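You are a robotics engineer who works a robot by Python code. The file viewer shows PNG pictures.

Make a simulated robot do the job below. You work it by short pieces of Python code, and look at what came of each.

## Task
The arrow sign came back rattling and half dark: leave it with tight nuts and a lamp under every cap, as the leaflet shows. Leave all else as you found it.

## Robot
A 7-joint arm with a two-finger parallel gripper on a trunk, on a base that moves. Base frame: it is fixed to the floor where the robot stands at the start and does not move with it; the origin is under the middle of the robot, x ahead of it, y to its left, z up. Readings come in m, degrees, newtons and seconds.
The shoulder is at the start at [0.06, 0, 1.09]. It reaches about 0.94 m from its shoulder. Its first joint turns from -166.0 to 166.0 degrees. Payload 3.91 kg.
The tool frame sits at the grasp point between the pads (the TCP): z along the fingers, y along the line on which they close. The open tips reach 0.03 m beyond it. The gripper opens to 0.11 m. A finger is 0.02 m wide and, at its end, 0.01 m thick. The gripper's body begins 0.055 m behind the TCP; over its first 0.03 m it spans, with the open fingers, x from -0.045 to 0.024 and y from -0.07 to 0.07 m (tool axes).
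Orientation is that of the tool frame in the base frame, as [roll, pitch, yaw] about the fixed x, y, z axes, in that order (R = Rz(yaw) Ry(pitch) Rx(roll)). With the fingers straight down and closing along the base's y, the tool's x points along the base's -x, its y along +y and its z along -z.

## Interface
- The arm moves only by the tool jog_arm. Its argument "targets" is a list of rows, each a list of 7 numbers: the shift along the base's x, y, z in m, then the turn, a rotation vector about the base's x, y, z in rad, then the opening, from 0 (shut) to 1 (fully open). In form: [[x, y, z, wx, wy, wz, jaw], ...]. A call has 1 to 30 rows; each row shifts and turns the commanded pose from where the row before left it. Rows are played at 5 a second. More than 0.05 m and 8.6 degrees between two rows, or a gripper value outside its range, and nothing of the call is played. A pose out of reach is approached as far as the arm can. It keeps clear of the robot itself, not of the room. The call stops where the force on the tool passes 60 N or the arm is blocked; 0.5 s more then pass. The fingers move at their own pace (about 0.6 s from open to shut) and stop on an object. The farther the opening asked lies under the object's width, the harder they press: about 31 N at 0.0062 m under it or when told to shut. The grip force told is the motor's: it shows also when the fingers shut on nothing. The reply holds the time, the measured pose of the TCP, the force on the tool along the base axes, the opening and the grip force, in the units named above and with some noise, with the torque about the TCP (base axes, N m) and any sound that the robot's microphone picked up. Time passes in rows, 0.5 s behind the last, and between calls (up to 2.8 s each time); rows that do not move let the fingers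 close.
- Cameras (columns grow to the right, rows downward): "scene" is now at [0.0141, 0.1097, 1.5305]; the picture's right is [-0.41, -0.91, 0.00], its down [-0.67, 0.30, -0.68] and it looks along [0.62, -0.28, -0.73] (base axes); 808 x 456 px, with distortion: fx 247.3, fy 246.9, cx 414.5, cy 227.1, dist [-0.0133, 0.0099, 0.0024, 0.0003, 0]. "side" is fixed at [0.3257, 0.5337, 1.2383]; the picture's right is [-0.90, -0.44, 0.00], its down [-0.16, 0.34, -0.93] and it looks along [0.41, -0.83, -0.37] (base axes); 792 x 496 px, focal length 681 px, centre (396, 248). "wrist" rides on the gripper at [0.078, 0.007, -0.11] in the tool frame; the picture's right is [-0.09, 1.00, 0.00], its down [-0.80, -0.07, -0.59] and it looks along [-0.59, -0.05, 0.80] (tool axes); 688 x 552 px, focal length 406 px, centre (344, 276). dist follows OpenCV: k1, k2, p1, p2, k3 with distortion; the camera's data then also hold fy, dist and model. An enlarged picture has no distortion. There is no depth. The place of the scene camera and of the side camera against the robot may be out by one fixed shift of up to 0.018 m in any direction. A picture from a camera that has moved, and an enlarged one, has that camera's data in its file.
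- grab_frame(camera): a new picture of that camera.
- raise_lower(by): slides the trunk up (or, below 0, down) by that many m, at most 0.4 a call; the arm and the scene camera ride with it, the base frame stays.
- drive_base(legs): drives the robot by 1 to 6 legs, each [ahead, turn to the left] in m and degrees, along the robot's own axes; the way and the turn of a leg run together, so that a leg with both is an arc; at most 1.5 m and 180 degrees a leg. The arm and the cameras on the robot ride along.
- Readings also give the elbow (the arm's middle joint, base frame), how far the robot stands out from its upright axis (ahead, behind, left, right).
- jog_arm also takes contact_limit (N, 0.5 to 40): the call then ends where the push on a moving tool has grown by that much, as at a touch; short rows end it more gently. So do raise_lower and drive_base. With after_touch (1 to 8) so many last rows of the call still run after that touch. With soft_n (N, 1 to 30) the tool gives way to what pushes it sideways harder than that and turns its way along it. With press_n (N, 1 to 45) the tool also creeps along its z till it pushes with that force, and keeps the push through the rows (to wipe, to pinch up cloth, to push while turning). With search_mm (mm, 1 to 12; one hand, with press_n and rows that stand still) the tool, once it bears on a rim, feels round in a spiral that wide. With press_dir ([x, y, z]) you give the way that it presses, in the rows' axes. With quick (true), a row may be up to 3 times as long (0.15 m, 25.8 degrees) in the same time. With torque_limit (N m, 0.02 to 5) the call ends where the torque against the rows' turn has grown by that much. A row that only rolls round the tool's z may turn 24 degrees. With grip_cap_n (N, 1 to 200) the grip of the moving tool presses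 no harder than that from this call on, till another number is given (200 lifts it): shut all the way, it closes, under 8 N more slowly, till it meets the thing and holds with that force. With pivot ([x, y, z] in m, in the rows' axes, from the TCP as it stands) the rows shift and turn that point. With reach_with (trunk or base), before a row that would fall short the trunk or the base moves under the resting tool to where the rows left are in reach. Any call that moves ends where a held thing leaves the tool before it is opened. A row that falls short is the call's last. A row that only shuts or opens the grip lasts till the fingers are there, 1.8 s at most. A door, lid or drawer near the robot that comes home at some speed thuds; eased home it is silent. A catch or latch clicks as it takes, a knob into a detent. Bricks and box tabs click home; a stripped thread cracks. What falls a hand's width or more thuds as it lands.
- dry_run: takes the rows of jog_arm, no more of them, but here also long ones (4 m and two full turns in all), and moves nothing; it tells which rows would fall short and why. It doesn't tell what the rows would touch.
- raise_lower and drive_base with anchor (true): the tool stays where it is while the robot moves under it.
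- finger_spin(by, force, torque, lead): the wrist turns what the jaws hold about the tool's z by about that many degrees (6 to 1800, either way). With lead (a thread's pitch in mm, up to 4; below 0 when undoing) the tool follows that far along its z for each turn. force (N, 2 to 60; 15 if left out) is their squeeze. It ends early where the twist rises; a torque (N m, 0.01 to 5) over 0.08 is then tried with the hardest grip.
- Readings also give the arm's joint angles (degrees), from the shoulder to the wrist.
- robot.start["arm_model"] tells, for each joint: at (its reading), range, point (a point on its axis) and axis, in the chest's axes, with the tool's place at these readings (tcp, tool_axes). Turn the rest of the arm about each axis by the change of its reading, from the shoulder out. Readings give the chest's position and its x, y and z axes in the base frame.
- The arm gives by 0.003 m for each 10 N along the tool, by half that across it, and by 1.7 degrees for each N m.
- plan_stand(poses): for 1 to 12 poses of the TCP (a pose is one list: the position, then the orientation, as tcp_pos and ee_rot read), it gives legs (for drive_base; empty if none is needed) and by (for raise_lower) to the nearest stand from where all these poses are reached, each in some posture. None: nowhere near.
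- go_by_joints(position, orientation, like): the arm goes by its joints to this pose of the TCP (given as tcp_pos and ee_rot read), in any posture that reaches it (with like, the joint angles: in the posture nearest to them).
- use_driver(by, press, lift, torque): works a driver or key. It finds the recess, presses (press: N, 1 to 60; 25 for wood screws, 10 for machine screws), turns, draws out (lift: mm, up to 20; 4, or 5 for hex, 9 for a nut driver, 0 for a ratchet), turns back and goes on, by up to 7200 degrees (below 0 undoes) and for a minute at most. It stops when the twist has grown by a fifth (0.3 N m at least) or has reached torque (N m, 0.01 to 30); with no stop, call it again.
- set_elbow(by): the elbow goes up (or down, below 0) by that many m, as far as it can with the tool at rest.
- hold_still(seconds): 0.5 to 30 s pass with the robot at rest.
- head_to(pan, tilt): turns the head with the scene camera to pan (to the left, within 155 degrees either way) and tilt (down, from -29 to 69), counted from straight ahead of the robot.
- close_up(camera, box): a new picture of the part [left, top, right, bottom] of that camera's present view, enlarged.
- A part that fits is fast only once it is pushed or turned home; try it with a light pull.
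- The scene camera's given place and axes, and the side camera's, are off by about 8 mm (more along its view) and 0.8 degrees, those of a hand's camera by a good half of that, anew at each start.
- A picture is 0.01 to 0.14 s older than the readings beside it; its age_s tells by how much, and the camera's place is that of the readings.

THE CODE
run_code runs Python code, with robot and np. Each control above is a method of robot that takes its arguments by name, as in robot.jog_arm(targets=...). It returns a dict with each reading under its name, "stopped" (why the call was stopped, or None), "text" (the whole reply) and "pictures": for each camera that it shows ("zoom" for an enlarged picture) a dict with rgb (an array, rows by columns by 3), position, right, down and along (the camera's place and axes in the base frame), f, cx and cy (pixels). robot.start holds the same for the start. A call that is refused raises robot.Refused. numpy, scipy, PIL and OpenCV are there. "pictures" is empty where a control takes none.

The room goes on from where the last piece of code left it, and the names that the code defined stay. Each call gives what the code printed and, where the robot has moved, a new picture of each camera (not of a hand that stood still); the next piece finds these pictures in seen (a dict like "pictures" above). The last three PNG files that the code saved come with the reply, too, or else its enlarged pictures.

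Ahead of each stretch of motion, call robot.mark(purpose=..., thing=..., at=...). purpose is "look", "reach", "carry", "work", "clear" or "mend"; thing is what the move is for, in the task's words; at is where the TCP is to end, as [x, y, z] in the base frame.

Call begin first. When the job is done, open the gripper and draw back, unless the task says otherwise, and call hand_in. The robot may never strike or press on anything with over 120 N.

Request:
begin()

```text
The code runs in /workdir/runs/start0.
clock: 0.0
tcp_pos: [0.2286, -0.2581, 1.1199]
ee_rot: [180.0, 0.0, -180.0]
force: [-0.3, 0.1, -0.2]
moment: [-0.04, -0.01, -0.01]
grip_width: 0.1102
grip_force: 0.1
joint angles: [9.9, -10.4, -42.3, 128.1, -8.1, 59.9, -47.7]
elbow: [0.0153, -0.0166, 1.4691]
trunk travel left (down, up): [-0.535, 0.075]
robot x, y, heading: [0.0016, -0.0, 0.3]
stands out: [0.285, 0.25, 0.258, 0.329]
chest position: [0.0004, -0.0005, 1.0909]
chest axes: [[1.0, 0.0, 0.0], [0.0, 1.0, 0.0], [0.0, 0.0, 1.0]]
head pan, tilt: [-24.0, 46.8]
at 0 s; pictures: scene, wrist, side
```

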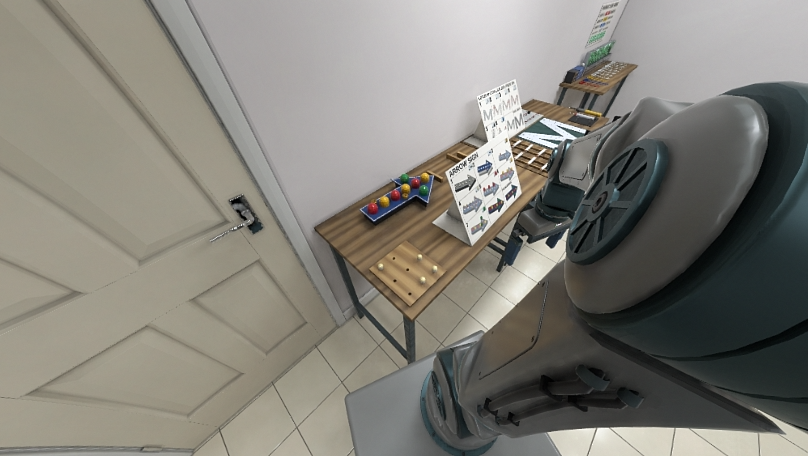

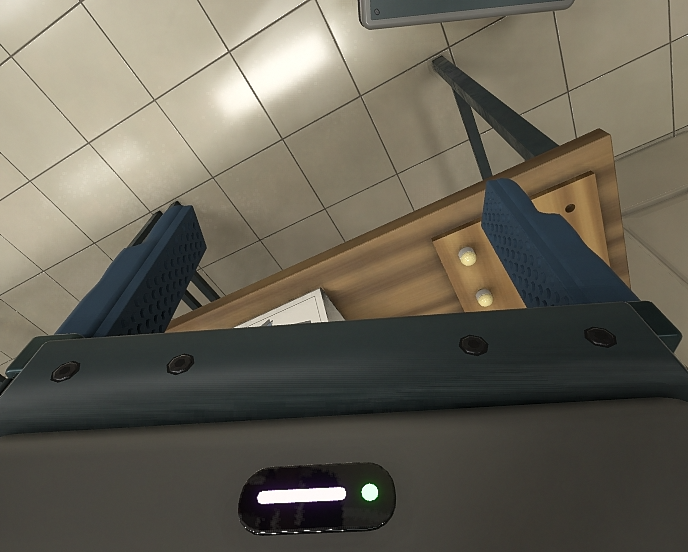

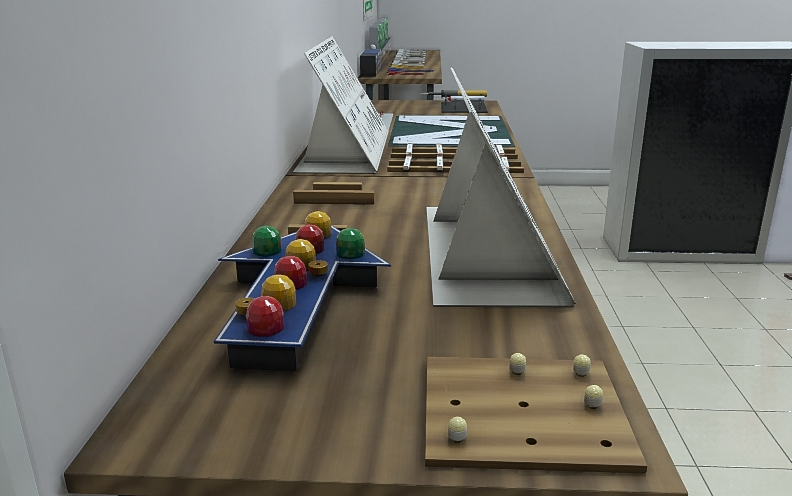

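```python
from PIL import Image
def save(p,name):
    Image.fromarray(np.asarray(p['rgb']).astype(np.uint8)).save(name)
r=robot.close_up(camera="scene", box=[430,130,540,250]); save(r['pictures']['zoom'],'a.png'); print(r['text'])
r=robot.close_up(camera="scene", box=[345,160,455,235]); save(r['pictures']['zoom'],'b.png')
r=robot.close_up(camera="side", box=[200,170,410,380]); save(r['pictures']['zoom'],'c.png')
print(robot.start.keys())
print(robot.start['arm_model'])
for k,v in robot.start['pictures'].items(): print(k,{a:b for a,b in v.items() if a!='rgb'})
```

```text
3.76 times; it has an f, cx and cy of its own
dict_keys(['stopped', 'text', 'clock', 'tcp_pos', 'ee_rot', 'force', 'moment', 'grip_width', 'grip_force', 'joint angles', 'elbow', 'trunk travel left (down, up)', 'robot x, y, heading', 'stands out', 'chest position', 'chest axes', 'head pan, tilt', 'pictures', 'arm_model'])
{'at': [9.94, -10.39, -42.3, 128.08, -8.06, 59.89, -47.7], 'range': [[-164.0, 164.0], [-84.0, 118.0], [-147.0, 147.0], [2.0, 147.0], [-164.0, 164.0], [-115.0, 115.0], [-172.0, 172.0]], 'point': [[0.06, 0.0, -0.1599], [0.06, 0.0, 0.0001], [0.0398, 0.0035, 0.1122], [0.0152, -0.018, 0.3789], [0.0892, -0.1071, 0.3551], [0.2277, -0.2594, 0.2356], [0.2277, -0.2594, 0.1656]], 'axis': [[0.0, 0.0, -1.0], [0.1725, 0.985, 0.0], [-0.1775, 0.0311, 0.9836], [0.7797, 0.6143, 0.1213], [0.5821, -0.6398, -0.5017], [0.7397, 0.673, 0.0], [0.0, 0.0, -1.0]], 'slides': [False, False, False, False, False, False, False], 'tcp': [0.2277, -0.2594, 0.0306], 'tool_axes': [[-1.0, 0.0, 0.0], [0.0, 1.0, 0.0], [0.0, 0.0, -1.0]]}
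scene {'position': array([0.0141, 0.1097, 1.5305]), 'right': array([-0.4068, -0.9135,  0.    ]), 'down': array([-0.6664,  0.2967, -0.684 ]), 'along': array([ 0.6248, -0.2782, -0.7295]), 'f': 247.3, 'cx': 414.5, 'cy': 227.1, 'fy': 246.9, 'dist': array([-0.0133,  0.0099,  0.0024,  0.0003,  0.    ]), 'model': 'radial', 'age_s': 0.054}
wrist {'position': array([ 0.1502, -0.2516,  1.2316]), 'right': array([ 8.830e-02,  9.961e-01, -6.000e-04]), 'down': array([ 0.8022, -0.0708,  0.5929]), 'along': array([ 0.5906, -0.0529, -0.8053]), 'f': 405.9, 'cx': 344.0, 'cy': 276.0, 'age_s': 0.045}
side {'position': array([0.3257, 0.5337, 1.2383]), 'right': array([-0.8995, -0.4369,  0.    ]), 'down': array([-0.1627,  0.335 , -0.928 ]), 'along': array([ 0.4055, -0.8348, -0.3725]), 'f': 681.4, 'cx': 396.0, 'cy': 248.0, 'age_s': 0.092}
at 0 s; pictures: a.png, b.png, c.png
```

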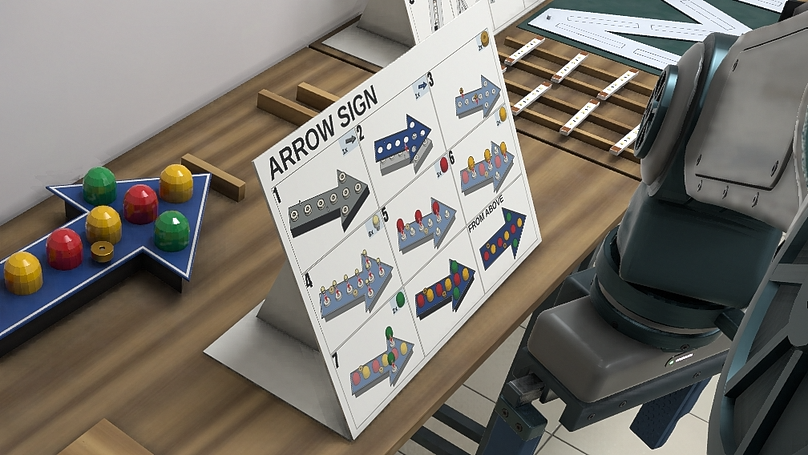

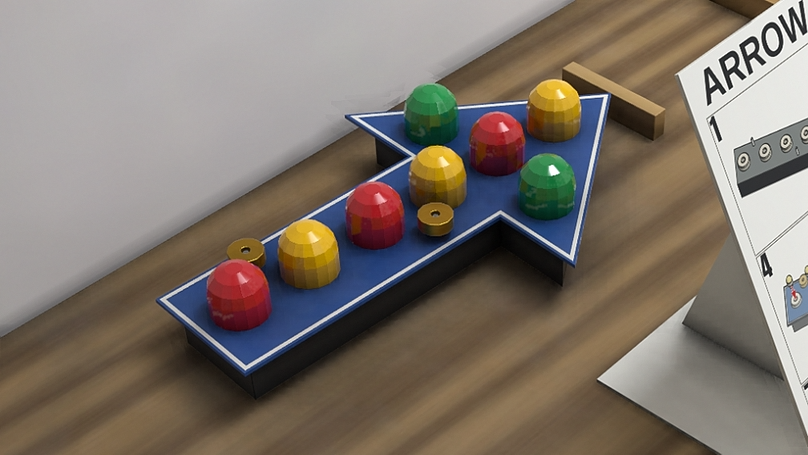

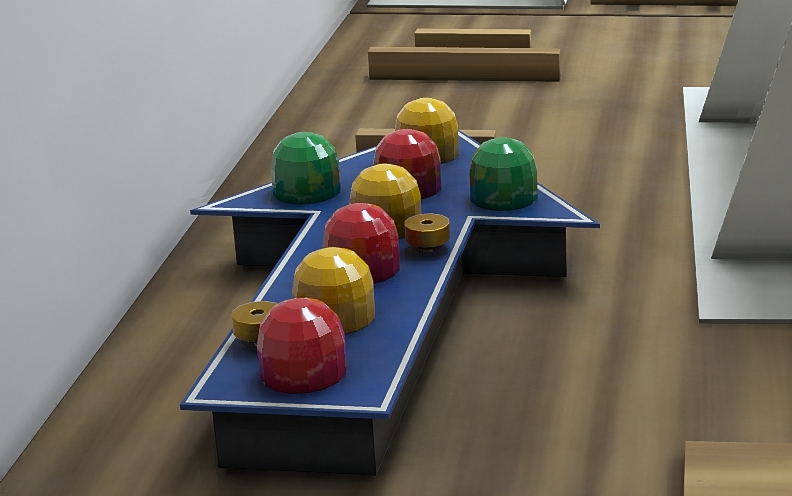

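```python
r=robot.close_up(camera="scene", box=[448,155,496,195]); save(r['pictures']['zoom'],'a.png'); print(r['text'])
r=robot.close_up(camera="scene", box=[475,140,523,190]); save(r['pictures']['zoom'],'b.png')
r=robot.close_up(camera="scene", box=[455,180,525,245]); save(r['pictures']['zoom'],'c.png')
```

```text
11.28 times; it has an f, cx and cy of its own
at 0 s; pictures: a.png, b.png, c.png
```

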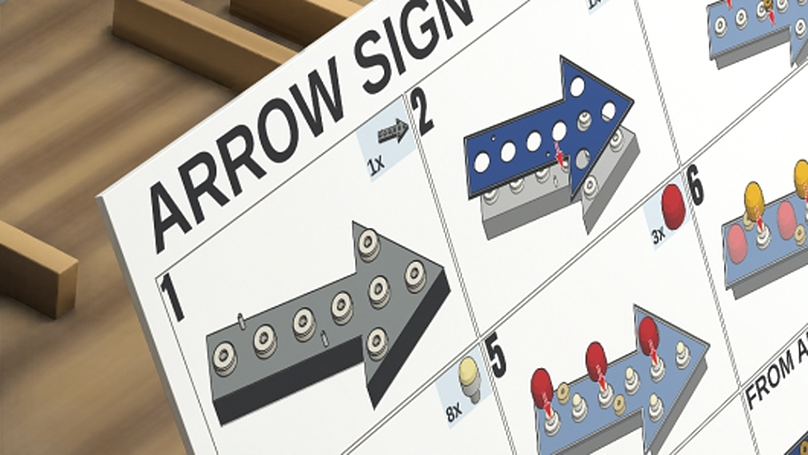

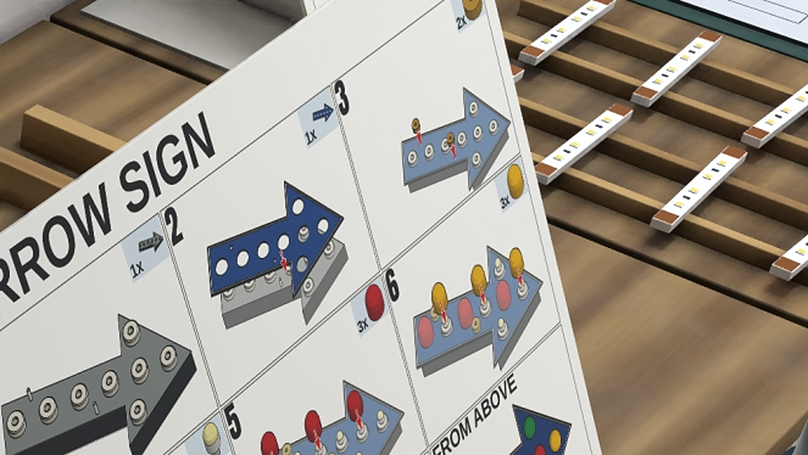

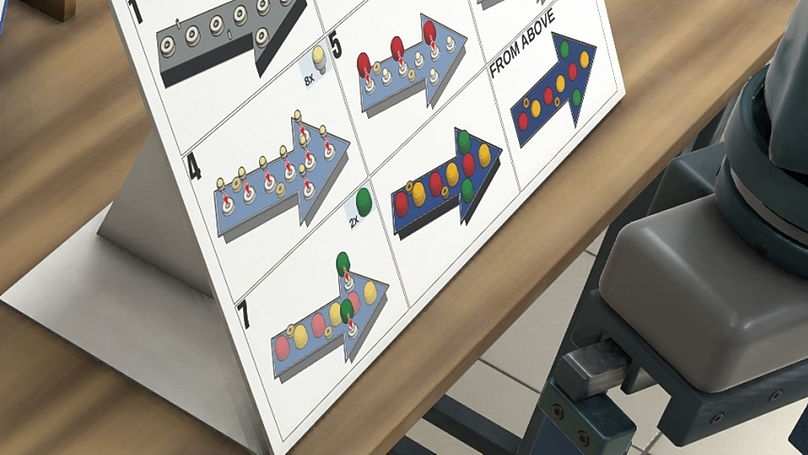

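```python
r=robot.close_up(camera="side", box=[215,260,345,345]); save(r['pictures']['zoom'],'a.png'); print(r['text'])
r=robot.close_up(camera="side", box=[245,205,375,290]); save(r['pictures']['zoom'],'b.png')
r=robot.close_up(camera="side", box=[420,335,660,485]); save(r['pictures']['zoom'],'c.png')
```

```text
5.84 times; it has an f, cx and cy of its own
at 0 s; pictures: a.png, b.png, c.png
```

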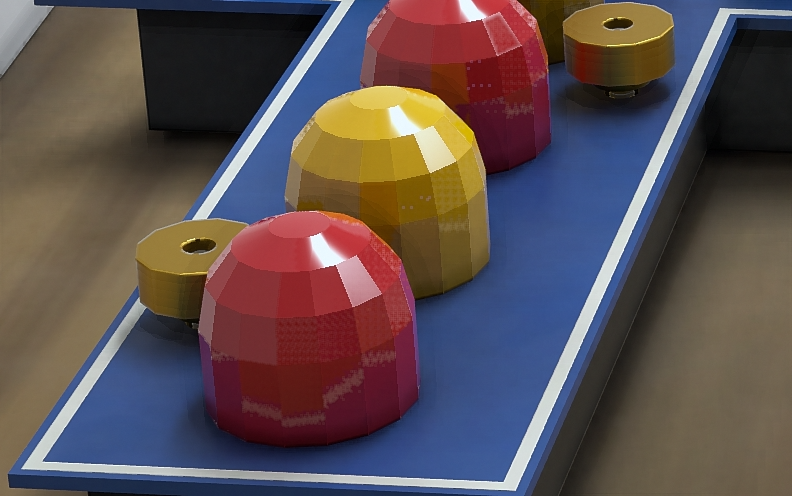

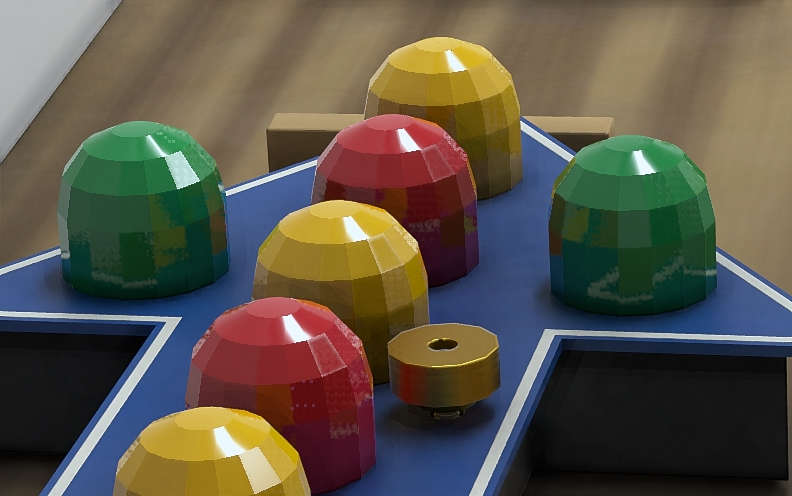

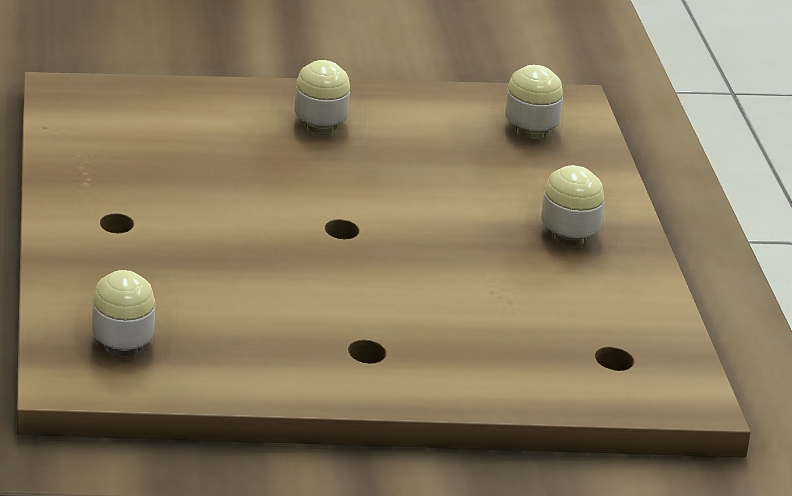

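```python
import cv2
np.set_printoptions(precision=4,suppress=True)
def ray(p,uv):
    u,v=uv
    fx=p['f']; fy=p.get('fy',fx)
    if 'dist' in p and p['dist'] is not None:
        K=np.array([[fx,0,p['cx']],[0,fy,p['cy']],[0,0,1]])
        x,y=cv2.undistortPoints(np.array([[[u,v]]],float),K,np.array(p['dist'],float))[0,0]
    else:
        x=(u-p['cx'])/fx; y=(v-p['cy'])/fy
    d=x*np.array(p['right'])+y*np.array(p['down'])+np.array(p['along'])
    return np.array(p['position'],float), d/np.linalg.norm(d)
def tri(obs):
    A=np.zeros((3,3));b=np.zeros(3);rs=[]
    for p,uv in obs:
        o,d=ray(p,uv);M=np.eye(3)-np.outer(d,d);A+=M;b+=M@o;rs.append((o,M))
    X=np.linalg.solve(A,b)
    return X,[round(float(np.linalg.norm(M@(X-o))),4) for o,M in rs]
def onz(p,uv,z):
    o,d=ray(p,uv);return o+d*(z-o[2])/d[2]
def proj(p,X):
    q=np.array(X)-np.array(p['position']);z=q@p['along'];x=q@p['right']/z;y=q@p['down']/z
    if 'dist' in p and p['dist'] is not None:
        k1,k2,p1,p2,k3=p['dist'];r2=x*x+y*y;s=1+k1*r2+k2*r2*r2+k3*r2**3
        x,y=x*s+2*p1*x*y+p2*(r2+2*x*x),y*s+p1*(r2+2*y*y)+2*p2*x*y
    return np.array([p['cx']+p['f']*x,p['cy']+p.get('fy',p['f'])*y])
Z=lambda cam,box: robot.close_up(camera=cam,box=box)['pictures']['zoom']
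sc=Z("scene",[345,160,455,235]); sd=Z("side",[200,170,410,380])
print({a:b for a,b in sc.items() if a!='rgb'});print({a:b for a,b in sd.items() if a!='rgb'})
pts={'tailL':((156,301),(599,226)),}
pairs={'tail_far':((156,300),(180,405)),'tail_near':((246,376),(391,414)),'wing_far':((345,116),(190,210)),'wing_near':((577,264),(600,224)),
'nutA':((246,249),(258,312)),'nutB':((435,213),(427,221)),
'c0':((238,266),(301,304)),'c1':((309,226),(333,253)),'c2':((375,187),(361,208)),'c3':((438,151),(385,168)),'c4':((497,117),(407,133)),'c5':((555,84),(427,101)),'gfar':((431,88),(305,136)),'gnear':((548,159),(504,142))}
for k,(a,b) in pairs.items(): print(k,*tri([(sc,a),(sd,b)]))
sb=Z("scene",[360,230,460,320]); save(sb,'a.png')
sl=Z("scene",[440,135,530,250]); 
```

```text
{'position': array([0.0141, 0.1097, 1.5305]), 'right': array([-0.4068, -0.9135,  0.    ]), 'down': array([-0.6664,  0.2967, -0.684 ]), 'along': array([ 0.6248, -0.2782, -0.7295]), 'f': 1491.8, 'cx': 491.7, 'cy': 407.3, 'age_s': 0.054}
{'position': array([0.3257, 0.5337, 1.2383]), 'right': array([-0.8995, -0.4369,  0.    ]), 'down': array([-0.1627,  0.335 , -0.928 ]), 'along': array([ 0.4055, -0.8348, -0.3725]), 'f': 1609.3, 'cx': 610.9, 'cy': 184.2, 'age_s': 0.092}
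tail_far [0.8001 0.0146 0.8449] [0.0105, 0.0105]
tail_near [ 0.7028 -0.0196  0.8471] [0.0101, 0.0101]
wing_far [ 0.9495 -0.1759  0.845 ] [0.0127, 0.0127]
wing_near [ 0.7125 -0.2628  0.8486] [0.0104, 0.0104]
nutA [ 0.804  -0.053   0.8636] [0.0103, 0.0103]
nutB [ 0.785  -0.1859  0.8661] [0.011, 0.011]
c0 [ 0.7653 -0.0382  0.8836] [0.0096, 0.0096]
c1 [ 0.7854 -0.0944  0.8838] [0.01, 0.01]
c2 [ 0.8055 -0.1499  0.8847] [0.01, 0.01]
c3 [ 0.8258 -0.2056  0.8852] [0.0106, 0.0106]
c4 [ 0.8454 -0.2605  0.8858] [0.0108, 0.0108]
c5 [ 0.866  -0.3174  0.886 ] [0.0112, 0.0112]
gfar [ 0.9011 -0.2308  0.8845] [0.0111, 0.0111]
gnear [ 0.7834 -0.2729  0.8863] [0.0102, 0.0102]
at 0 s; pictures: a.png
```

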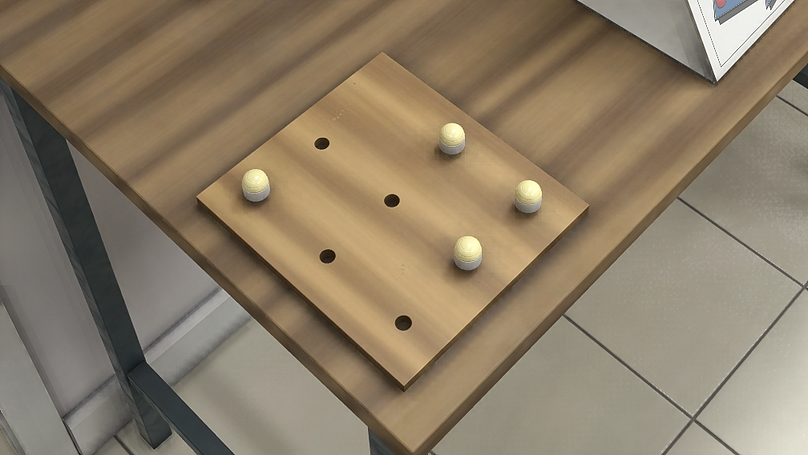

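```python
sdb=Z("side",[420,335,660,485])
S0=robot.start['pictures']
for k,(a,b) in {'L1':((256,175),(123,278)),'L2':((452,128),(323,66)),'L3':((528,185),(535,71)),'L4':((468,241),(575,172)),'h1':((322,143),(117,223)),'h2':((392,201),(342,229)),'h3':((328,256),(367,351)),'h4':((403,323),(614,358)),'b1':((197,197),(17,410)),'b2':((383,52),(25,72)),'b3':((589,205),(602,85)),'b4':((405,386),(750,432))}.items():
    print(k,*tri([(sb,a),(sdb,b)]))
print('table corner far', tri([(S0['scene'],(314,227)),(S0['side'],(65,475))]))
print('table corner near', tri([(S0['scene'],(412,319)),(S0['side'],(688,494))]))
print('leaflet bottom near', tri([(S0['scene'],(471,246)),(S0['side'],(574,304))]))
print('leaflet top near', tri([(S0['scene'],(446,172)),(S0['side'],(480,122))]))
print('leaflet top far', tri([(S0['scene'],(506,128)),(S0['side'],(452,68))]))
print('wrist: L4,L3', onz(S0['wrist'],(485,297),0.84), onz(S0['wrist'],(467,256),0.84))
print('wrist: table corner', onz(S0['wrist'],(611,135),0.8), onz(S0['wrist'],(600,129),0.8))
p=Z("scene",[430,125,540,255]); save(p,'a.png')
```

```text
L1 [0.5052 0.0179 0.8375] [0.0077, 0.0077]
L2 [ 0.4854 -0.1175  0.8409] [0.008, 0.008]
L3 [ 0.4205 -0.1432  0.8427] [0.0074, 0.0074]
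L4 [ 0.3974 -0.0887  0.8426] [0.0067, 0.0067]
h1 [ 0.5272 -0.0361  0.8161] [0.0079, 0.0079]
h2 [ 0.4614 -0.0623  0.8177] [0.0078, 0.0078]
h3 [ 0.4387 -0.0076  0.8172] [0.007, 0.007]
h4 [ 0.3732 -0.0332  0.8195] [0.0067, 0.0067]
b1 [0.5212 0.0573 0.8134] [0.0077, 0.0077]
b2 [ 0.5894 -0.108   0.8153] [0.0092, 0.0092]
b3 [ 0.4027 -0.1815  0.8208] [0.0078, 0.0078]
b4 [ 0.3341 -0.0179  0.8191] [0.0061, 0.0061]
table corner far (array([0.8254, 0.2055, 0.7947]), [0.0087, 0.0087])
table corner near (array([ 0.2982, -0.0085,  0.8095]), [0.0048, 0.0048])
leaflet bottom near (array([ 0.4638, -0.3185,  0.8171]), [0.0094, 0.0094])
leaflet top near (array([ 0.5957, -0.2608,  1.0688]), [0.0021, 0.0021])
leaflet top far (array([ 0.7788, -0.6426,  1.0749]), [0.0094, 0.0094])
wrist: L4,L3 [ 0.4852 -0.1053  0.84  ] [ 0.4213 -0.1332  0.84  ]
wrist: table corner [0.3081 0.0159 0.8   ] [0.3007 0.0026 0.8   ]
at 0 s; pictures: a.png
```

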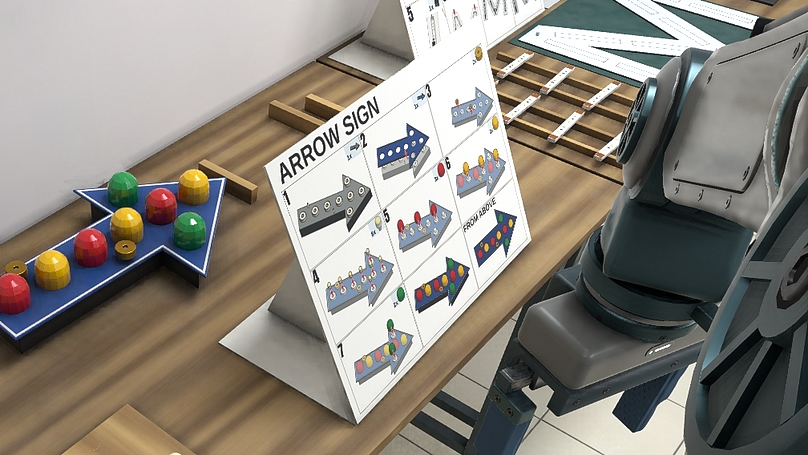

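```python
p1=Z("scene",[300,280,480,456]); save(p1,'a.png')
p2=Z("wrist",[340,0,640,200]); save(p2,'b.png')
p3=Z("scene",[470,190,590,300]); save(p3,'c.png')
print('base FL', tri([(S0['scene'],(346,397)),(S0['wrist'],(574,3))]))
print('leg foot', onz(S0['wrist'],(438,60),0.0))
print('far leg foot', onz(S0['scene'],(359,316),0.0), 'right leg', onz(S0['scene'],(498,270),0.0), onz(S0['scene'],(509,264),0.0))
def pose(x,y,z,yaw): return [x,y,z,180,0,yaw]
P=[pose(0.765,-0.038,0.87,180),pose(0.866,-0.317,0.87,180),pose(0.90,-0.23,0.87,180),pose(0.90,-0.23,0.97,180),pose(0.397,-0.089,0.83,180),pose(0.42,-0.143,0.83,180),pose(0.505,0.018,0.83,180)]
print(robot.plan_stand(poses=P)['text'])
```

```text
base FL (array([0.293 , 0.2967, 0.1138]), [0.0547, 0.0547])
leg foot [ 0.3525 -0.0149  0.    ]
far leg foot [0.7614 0.1626 0.    ] right leg [ 0.6849 -0.8563  0.    ] [ 0.6947 -0.9639  0.    ]
legs: [[0.0, -50.2], [0.5858, 0.0], [0.0, 50.2]]
by: -0.2
at 0 s; pictures: scene, wrist, side, a.png, b.png, c.png
```

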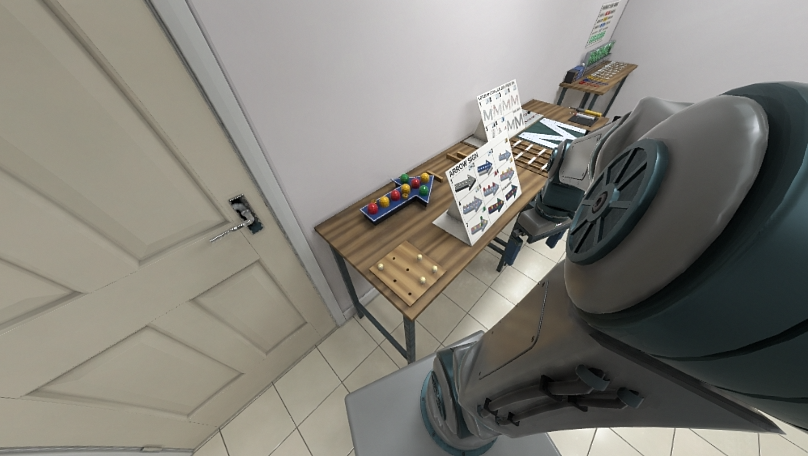

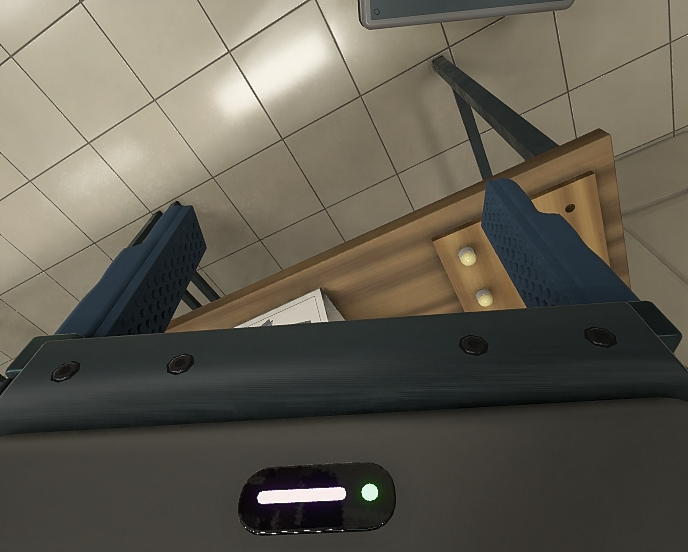

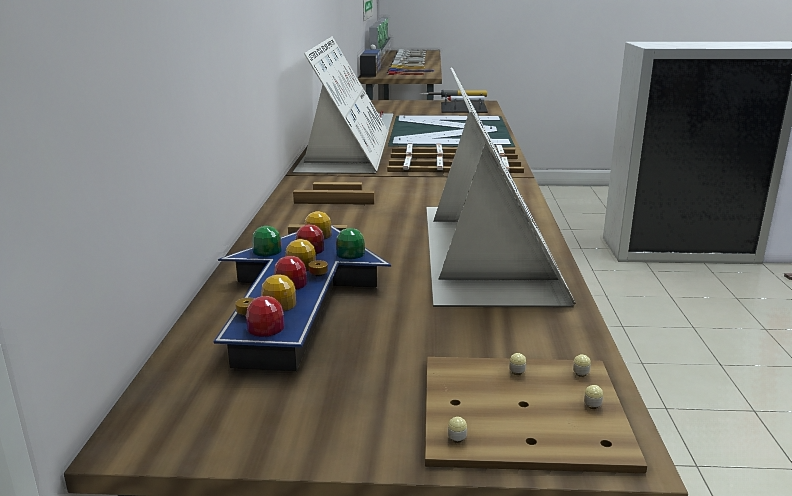

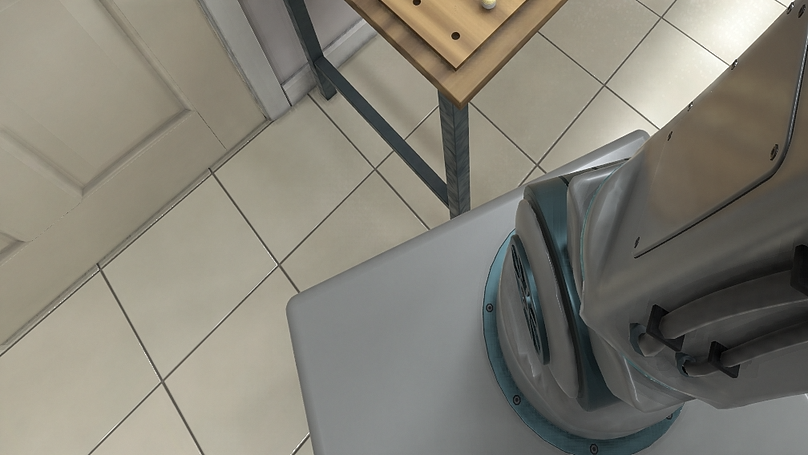

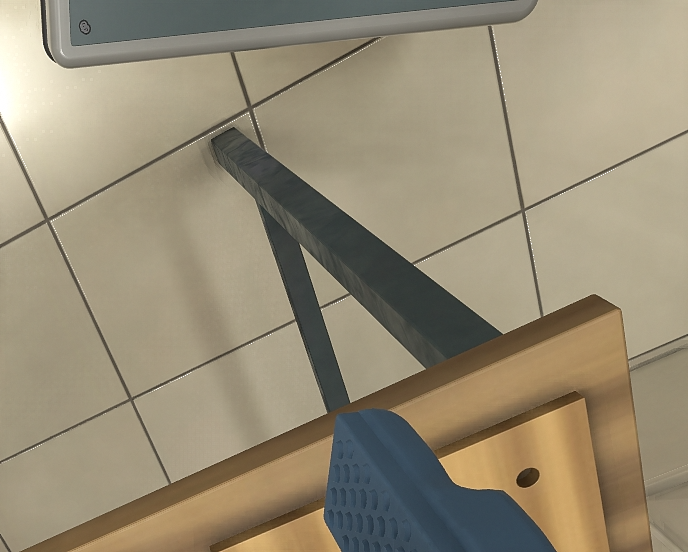

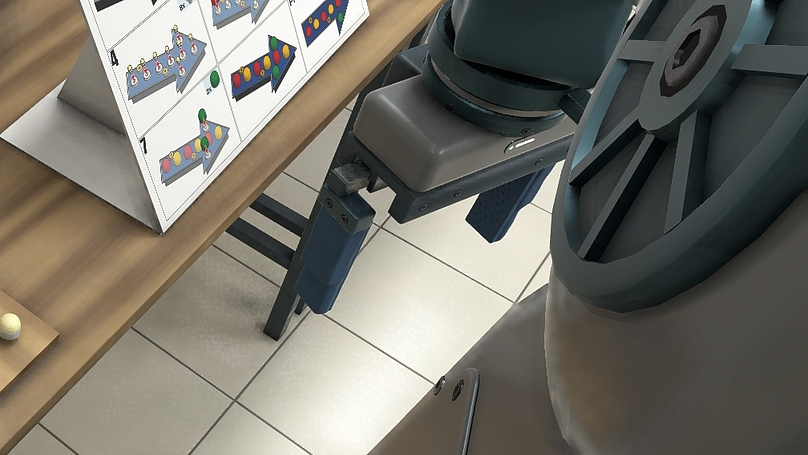

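```python
for z in (0.3,0.6,0.75,0.8,0.85,0.9,0.93):
    print(z,'plate',onz(p1,(283,298),z),onz(p1,(648,127),z))
for z in (0.1,0.2,0.25,0.3,0.4,0.6,0.8):
    print(z,'base',onz(p2,(52,69),z),onz(p2,(540,20),z))
print(onz(p3,(272,339),0), onz(p2,(222,140),0))
for z in (0.78,0.8,0.82): print(z,onz(S0['wrist'],(611,135),z),onz(S0['wrist'],(190,325),z),onz(S0['wrist'],(628,280),z))
```

```text
0.3 plate [0.3121 0.302  0.3   ] [ 0.3003 -0.3927  0.3   ]
0.6 plate [0.2394 0.2551 0.6   ] [ 0.2305 -0.2702  0.6   ]
0.75 plate [0.2031 0.2317 0.75  ] [ 0.1956 -0.2089  0.75  ]
0.8 plate [0.191  0.2239 0.8   ] [ 0.184  -0.1885  0.8   ]
0.85 plate [0.1789 0.2161 0.85  ] [ 0.1724 -0.1681  0.85  ]
0.9 plate [0.1668 0.2082 0.9   ] [ 0.1607 -0.1477  0.9   ]
0.93 plate [0.1595 0.2036 0.93  ] [ 0.1538 -0.1355  0.93  ]
0.1 base [ 0.2557 -0.2168  0.1   ] [0.2568 0.2799 0.1   ]
0.2 base [ 0.2464 -0.2199  0.2   ] [0.2474 0.2329 0.2   ]
0.25 base [ 0.2417 -0.2214  0.25  ] [0.2426 0.2094 0.25  ]
0.3 base [ 0.2371 -0.223   0.3   ] [0.2379 0.1859 0.3   ]
0.4 base [ 0.2277 -0.226   0.4   ] [0.2285 0.139  0.4   ]
0.6 base [ 0.2091 -0.2322  0.6   ] [0.2097 0.045  0.6   ]
0.8 base [ 0.1904 -0.2383  0.8   ] [ 0.1908 -0.0489  0.8   ]
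[ 0.6713 -0.8484  0.    ] [ 0.3547 -0.018   0.    ]
0.78 [0.3154 0.0283 0.78  ] [ 0.5528 -0.5221  0.78  ] [0.523  0.1116 0.78  ]
0.8 [0.3081 0.0159 0.8   ] [ 0.535  -0.5101  0.8   ] [0.5065 0.0955 0.8   ]
0.82 [0.3007 0.0035 0.82  ] [ 0.5172 -0.4982  0.82  ] [0.49   0.0795 0.82  ]
at 0 s; pictures: none, as the robot has not moved
```

```python
from scipy.spatial.transform import Rotation as Rot
AM=robot.start['arm_model']
def fk(q):
    R=np.eye(3);t=np.zeros(3);pts=[]
    for i in range(7):
        p=np.array(AM['point'][i]);a=np.array(AM['axis'][i]);a=a/np.linalg.norm(a)
        pts.append(R@p+t)
        Ri=Rot.from_rotvec(a*np.radians(q[i]-AM['at'][i])).as_matrix()
        t=R@(p-Ri@p)+t;R=R@Ri
    return R@np.array(AM['tcp'])+t,R@np.array(AM['tool_axes']).T,pts
for e in (2,20,40,60,128,140,147):
    q=list(AM['at']);q[3]=e;_,_,pts=fk(q);print(e,np.linalg.norm(pts[5]-pts[1]))
ang=np.radians(22);bb=np.array([np.cos(ang),np.sin(ang)]);aa=np.array([np.sin(ang),-np.cos(ang)]);O=np.array([0.303,0.005])
def st(p): d=np.array(p[:2])-O;return np.array([d@aa,d@bb])
def xy(s,t): return O+s*aa+t*bb
def sim(legs,x=0,y=0,h=0.3,n=30):
    out=[];h=np.radians(h)
    for d,tn in legs:
        for i in range(n):
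            dh=np.radians(tn)/n;x+=d/n*np.cos(h+dh/2);y+=d/n*np.sin(h+dh/2);h+=dh;out.append((x,y,h))
    return np.array(out)
def clear(path):
    cl=1;cp=1
    for x,y,h in path:
        R=np.array([[np.cos(h),-np.sin(h)],[np.sin(h),np.cos(h)]])
        l=R.T@(np.array([0.355,-0.018])-[x,y]);cl=min(cl,np.linalg.norm(np.maximum(np.abs(l)-[0.25,0.235],0))-0.02)
        l=R.T@(O-[x,y]);cp=min(cp,np.linalg.norm(np.maximum(np.abs(l)-[0.21,0.23],0)))
        for c in ((0.21,0.23),(0.21,-0.23),(-0.21,0.23),(-0.21,-0.23)):
            s,t=st(R@np.array(c)+[x,y]);cp=min(cp,max(-t,-s))
    return cl,cp
from scipy.optimize import least_squares
goal=xy(0.33,-0.25)
for d1,t1 in ((-0.06,-40),(-0.08,-50),(-0.1,-60),(-0.08,-70),(-0.1,-75),(-0.12,-70)):
  for d3 in (0.15,0.22,0.3):
    def f(v):
        e=sim([(d1,t1),(v[0],v[1]),(d3,22-0.3-t1-v[1])],n=10)[-1];return e[:2]-goal
    v=least_squares(f,[0.4,0]).x;legs=[(d1,t1),(round(v[0],3),round(v[1],1)),(d3,round(21.7-t1-v[1],1))]
    print(legs,np.round(clear(sim(legs)),3))
```

```text
2 0.7312546488832742
20 0.7320915676760026
40 0.7119288290358569
60 0.670175103610013
128 0.38885570822848675
140 0.32190378960328314
147 0.2812394105424399
[(-0.06, -40), (np.float64(0.385), np.float64(-53.7)), (0.15, np.float64(115.4))] [ 0.016 -0.011]
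[(-0.06, -40), (np.float64(0.335), np.float64(-60.5)), (0.22, np.float64(122.2))] [0.021 0.005]
[(-0.06, -40), (np.float64(0.277), np.float64(-67.9)), (0.3, np.float64(129.6))] [0.027 0.019]
[(-0.08, -50), (np.float64(0.398), np.float64(-34.3)), (0.15, np.float64(106.0))] [ 0.047 -0.007]
[(-0.08, -50), (np.float64(0.348), np.float64(-41.9)), (0.22, np.float64(113.6))] [0.047 0.009]
[(-0.08, -50), (np.float64(0.29), np.float64(-50.3)), (0.3, np.float64(122.0))] [0.046 0.022]
[(-0.1, -60), (np.float64(0.416), np.float64(-15.5)), (0.15, np.float64(97.2))] [ 0.048 -0.003]
[(-0.1, -60), (np.float64(0.366), np.float64(-23.9)), (0.22, np.float64(105.6))] [0.047 0.013]
[(-0.1, -60), (np.float64(0.308), np.float64(-33.2)), (0.3, np.float64(114.9))] [0.047 0.025]
[(-0.08, -70), (np.float64(0.405), np.float64(-1.7)), (0.15, np.float64(93.4))] [ 0.043 -0.001]
[(-0.08, -70), (np.float64(0.355), np.float64(-11.3)), (0.22, np.float64(103.0))] [0.043 0.014]
[(-0.08, -70), (np.float64(0.298), np.float64(-21.9)), (0.3, np.float64(113.6))] [0.043 0.026]
[(-0.1, -75), (np.float64(0.425), np.float64(8.7)), (0.15, np.float64(88.0))] [0.047 0.002]
[(-0.1, -75), (np.float64(0.375), np.float64(-1.1)), (0.22, np.float64(97.8))] [0.047 0.017]
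[(-0.1, -75), (np.float64(0.318), np.float64(-11.9)), (0.3, np.float64(108.6))] [0.047 0.028]
[(-0.12, -70), (np.float64(0.438), np.float64(2.9)), (0.15, np.float64(88.8))] [0.047 0.001]
[(-0.12, -70), (np.float64(0.388), np.float64(-6.3)), (0.22, np.float64(98.0))] [0.047 0.017]
[(-0.12, -70), (np.float64(0.33), np.float64(-16.4)), (0.3, np.float64(108.1))] [0.047 0.028]
at 0 s; pictures: none, as the robot has not moved
```

```python
goal=xy(0.355,-0.25);d1,t1,d3=-0.1,-70,0.3
v=least_squares(lambda v: sim([(d1,t1),(v[0],v[1]),(d3,21.7-t1-v[1])],n=10)[-1][:2]-goal,[0.4,0]).x
legs=[[d1,t1],[float(round(v[0],3)),float(round(v[1],1))],[d3,float(round(21.7-t1-v[1],1))]]
print(goal,legs,clear(sim(legs)))
robot.mark(purpose="reach",thing="arrow sign",at=[0.51,-0.57,1.12])
r=robot.drive_base(legs=legs);print(r['text'])
r=robot.head_to(pan=-5,tilt=52);print(r['text'])
```

```text
[ 0.2042 -0.4178] [[-0.1, -70], [0.34, -18.1], [0.3, 109.8]] (np.float64(0.05615636150443254), np.float64(0.02776823375020099))
clock: 10.0
tcp_pos: [0.5077, -0.5723, 1.1202]
ee_rot: [180.0, 0.0, -157.1]
force: [0.3, -0.6, 0.1]
moment: [0.02, -0.04, 0.03]
grip_width: 0.1102
grip_force: 0.0
joint angles: [9.9, -10.3, -42.3, 128.1, -8.0, 59.8, -47.7]
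elbow: [0.2191, -0.435, 1.4698]
trunk travel left (down, up): [-0.535, 0.075]
robot x, y, heading: [0.1971, -0.4244, 22.9]
stands out: [0.285, 0.257, 0.258, 0.329]
chest position: [0.1979, -0.4225, 1.0895]
chest axes: [[0.9213, 0.3889, 0.0002], [-0.3889, 0.9213, 0.0], [-0.0002, -0.0001, 1.0]]
head pan, tilt: [-24.0, 46.8]
cut short: leg 3
clock: 11.2
tcp_pos: [0.5079, -0.5721, 1.1202]
ee_rot: [180.0, 0.0, -157.1]
force: [-0.4, 0.6, 0.6]
moment: [0.0, 0.02, -0.01]
grip_width: 0.1102
grip_force: 0.0
joint angles: [9.9, -10.3, -42.3, 128.1, -8.0, 59.8, -47.7]
elbow: [0.2191, -0.435, 1.4698]
trunk travel left (down, up): [-0.535, 0.075]
robot x, y, heading: [0.197, -0.4244, 22.9]
stands out: [0.285, 0.257, 0.258, 0.329]
chest position: [0.198, -0.4224, 1.0895]
chest axes: [[0.9213, 0.389, 0.0], [-0.389, 0.9213, 0.0], [0.0, 0.0, 1.0]]
head pan, tilt: [-5.1, 52.0]
at 11 s; pictures: scene, wrist, side
```

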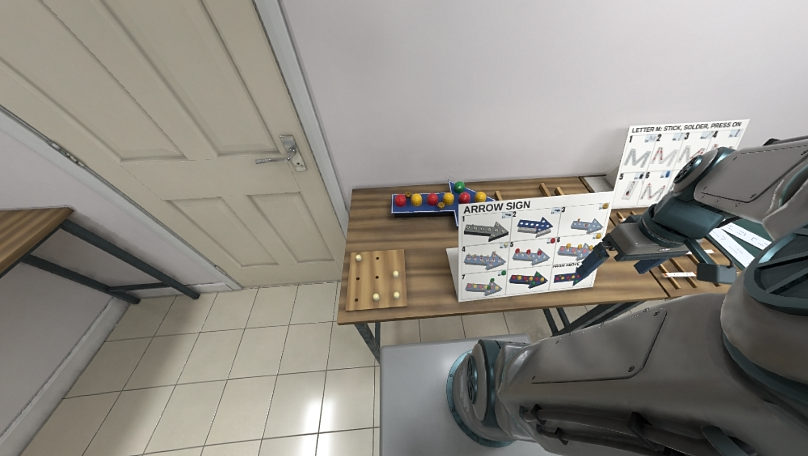

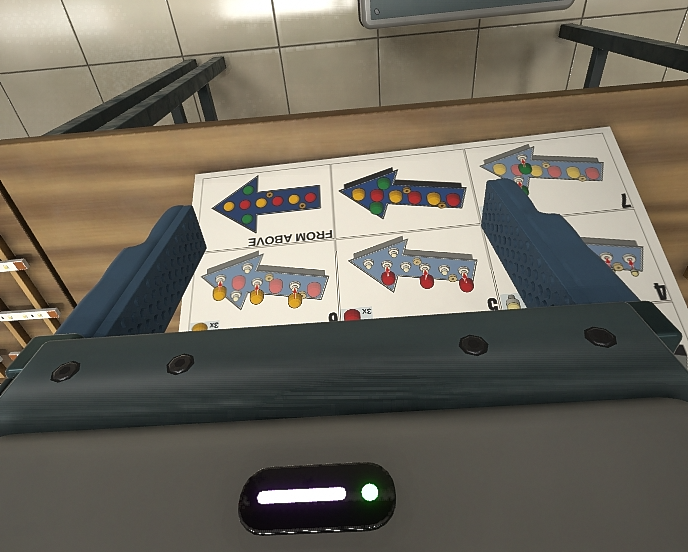

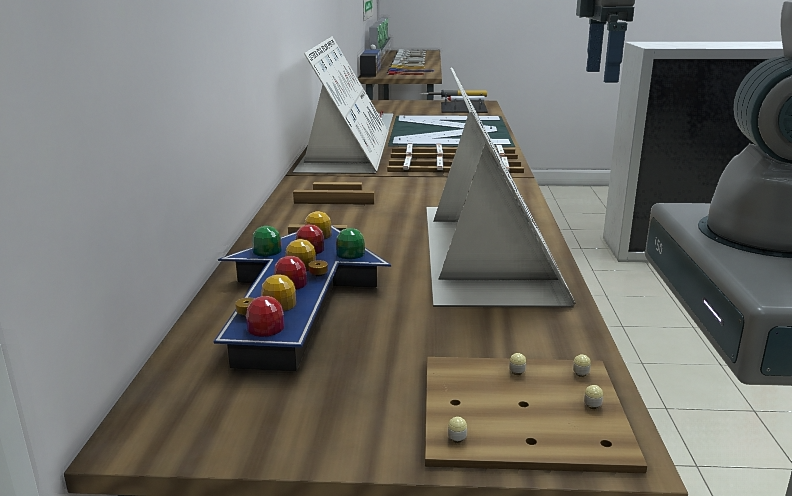

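```python
print(r['stopped'])
save(Z("scene",[455,190,615,305]),'a.png')
save(Z("scene",[455,235,555,300]),'b.png')
p=Z("wrist",[320,130,640,330]); Image.fromarray(p['rgb'][::-1,::-1].astype(np.uint8)).save('c.png')
```

```text
None
at 11 s; pictures: a.png, b.png, c.png
```

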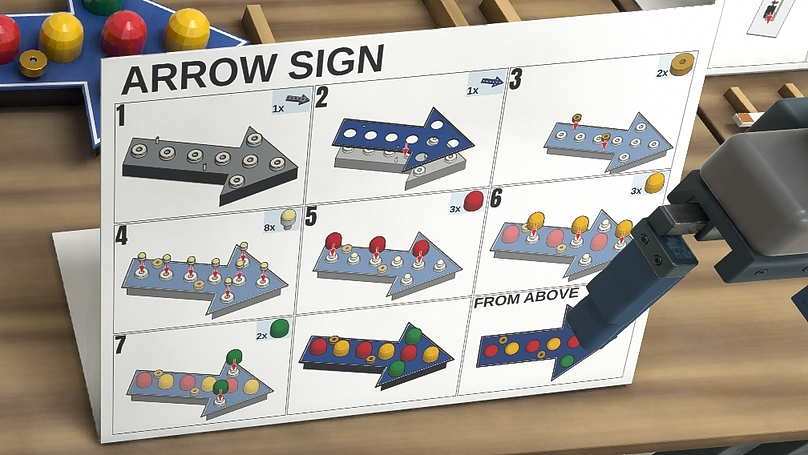

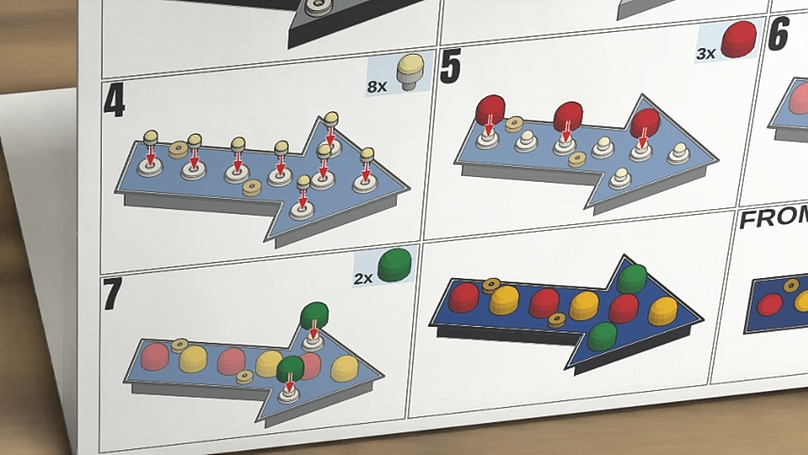

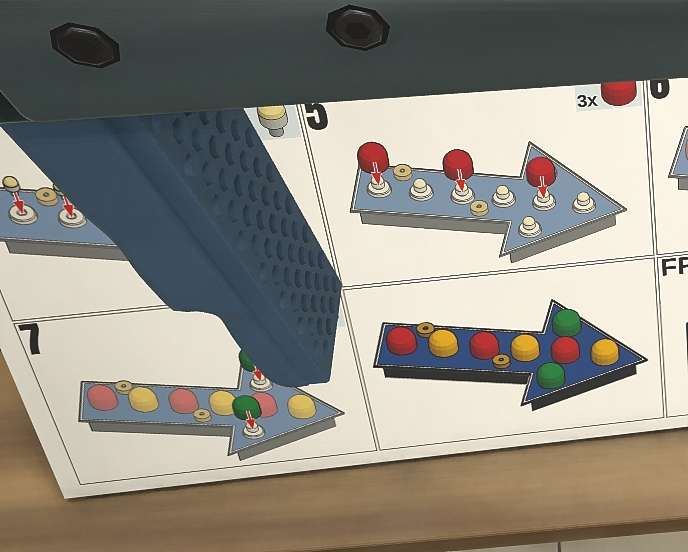

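```python
sc2=Z("scene",[385,165,505,232]); save(sc2,'a.png')
sb2=Z("scene",[330,240,450,320]); save(sb2,'b.png')
last={'r':r}
def Rof(r): return Rot.from_euler('xyz',r['ee_rot'],degrees=True)
def Ryaw(yaw): return Rot.from_euler('xyz',[180,0,yaw],degrees=True)
def plan(wps,yaw,jaw,jaw0=None,v=0.045,blend=0.04,p0=None,R0=None,rotfrac=1.0,jawfrac=(0,0.8),hold=0,vend=None):
    """smooth rows through waypoints (corners rounded); turn and opening go on the way"""
    r=last['r']
    p0=np.array(r['tcp_pos']) if p0 is None else np.array(p0);R0=Rof(r) if R0 is None else R0
    P=[p0]+[np.array(w,float) for w in wps]
    pts=[P[0]]
    for i in range(1,len(P)-1):
        a,b,c=P[i-1],P[i],P[i+1];la=np.linalg.norm(b-a);lc=np.linalg.norm(c-b)
        bl=blend[i-1] if isinstance(blend,(list,tuple)) else blend
        k=min(bl,la*(0.5 if i>1 else 0.9),lc*(0.5 if i<len(P)-2 else 0.9))
        A=b+(a-b)/max(la,1e-9)*k;C=b+(c-b)/max(lc,1e-9)*k
        for u in np.linspace(0,1,12): pts.append((1-u)**2*A+2*u*(1-u)*b+u*u*C)
    pts.append(P[-1]);pts=np.array(pts)
    L=np.r_[0,np.cumsum(np.linalg.norm(np.diff(pts,axis=0),axis=1))]
    R1=Ryaw(yaw) if np.isscalar(yaw) else yaw
    rv=(R1*R0.inv()).as_rotvec();an=np.degrees(np.linalg.norm(rv))
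    n=max(1,int(np.ceil(L[-1]/v)),int(np.ceil(an/7.5/rotfrac)))
    while True:
        w=np.ones(n)
        if n>=3: w[0]=0.55;w[-1]=0.45
        if n>=6: w[-2]=0.8
        u=np.r_[0,np.cumsum(w)/w.sum()]
        ur=np.clip(u/rotfrac,0,1)
        if np.max(np.diff(u))*L[-1]<=v+1e-9 and np.max(np.diff(ur))*an<=8.3: break
        n+=1
    Q=np.array([np.interp(u*L[-1],L,pts[:,k]) for k in range(3)]).T
    rows=[]
    j0=last.get('jaw',1.0) if jaw0 is None else jaw0
    for i in range(n):
        f=np.clip((u[i+1]-jawfrac[0])/max(jawfrac[1]-jawfrac[0],1e-6),0,1)
        rows.append([*map(float,Q[i+1]-Q[i]),*map(float,rv*(ur[i+1]-ur[i])),float(j0+(jaw-j0)*f)])
    rows+= [[0,0,0,0,0,0,float(jaw)]]*hold
    return rows
def brief(r):
    print({k:(np.round(r[k],4).tolist() if k not in('stopped',) else r[k]) for k in ('clock','tcp_pos','ee_rot','force','moment','grip_width','grip_force','stopped')},'J',np.round(r['joint angles']).tolist(),'elb',np.round(r['elbow'],3).tolist())
    std=('clock','tcp_pos','ee_rot','force:','moment','grip_','joint','elbow','trunk','robot x','stands','chest','head')
    ex=[l for l in r['text'].split('\n') if not l.startswith(std)]
    if ex: print('   >>',ex)
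def jog(rows,**k):
    r=robot.jog_arm(targets=rows,**k);last['r']=r;last['jaw']=rows[-1][6];brief(r);return r
def P3(s,t,z): return np.r_[xy(s,t),z]
YAW=-70.0
rows=plan([P3(0.22,0.06,1.13),P3(0.215,0.405,1.0)],YAW,0.56,blend=0.12)
print(len(rows));print(robot.dry_run(targets=rows)['text'])
```

```text
18
every row is in reach
at 11 s; pictures: scene, wrist, side, a.png, b.png
```

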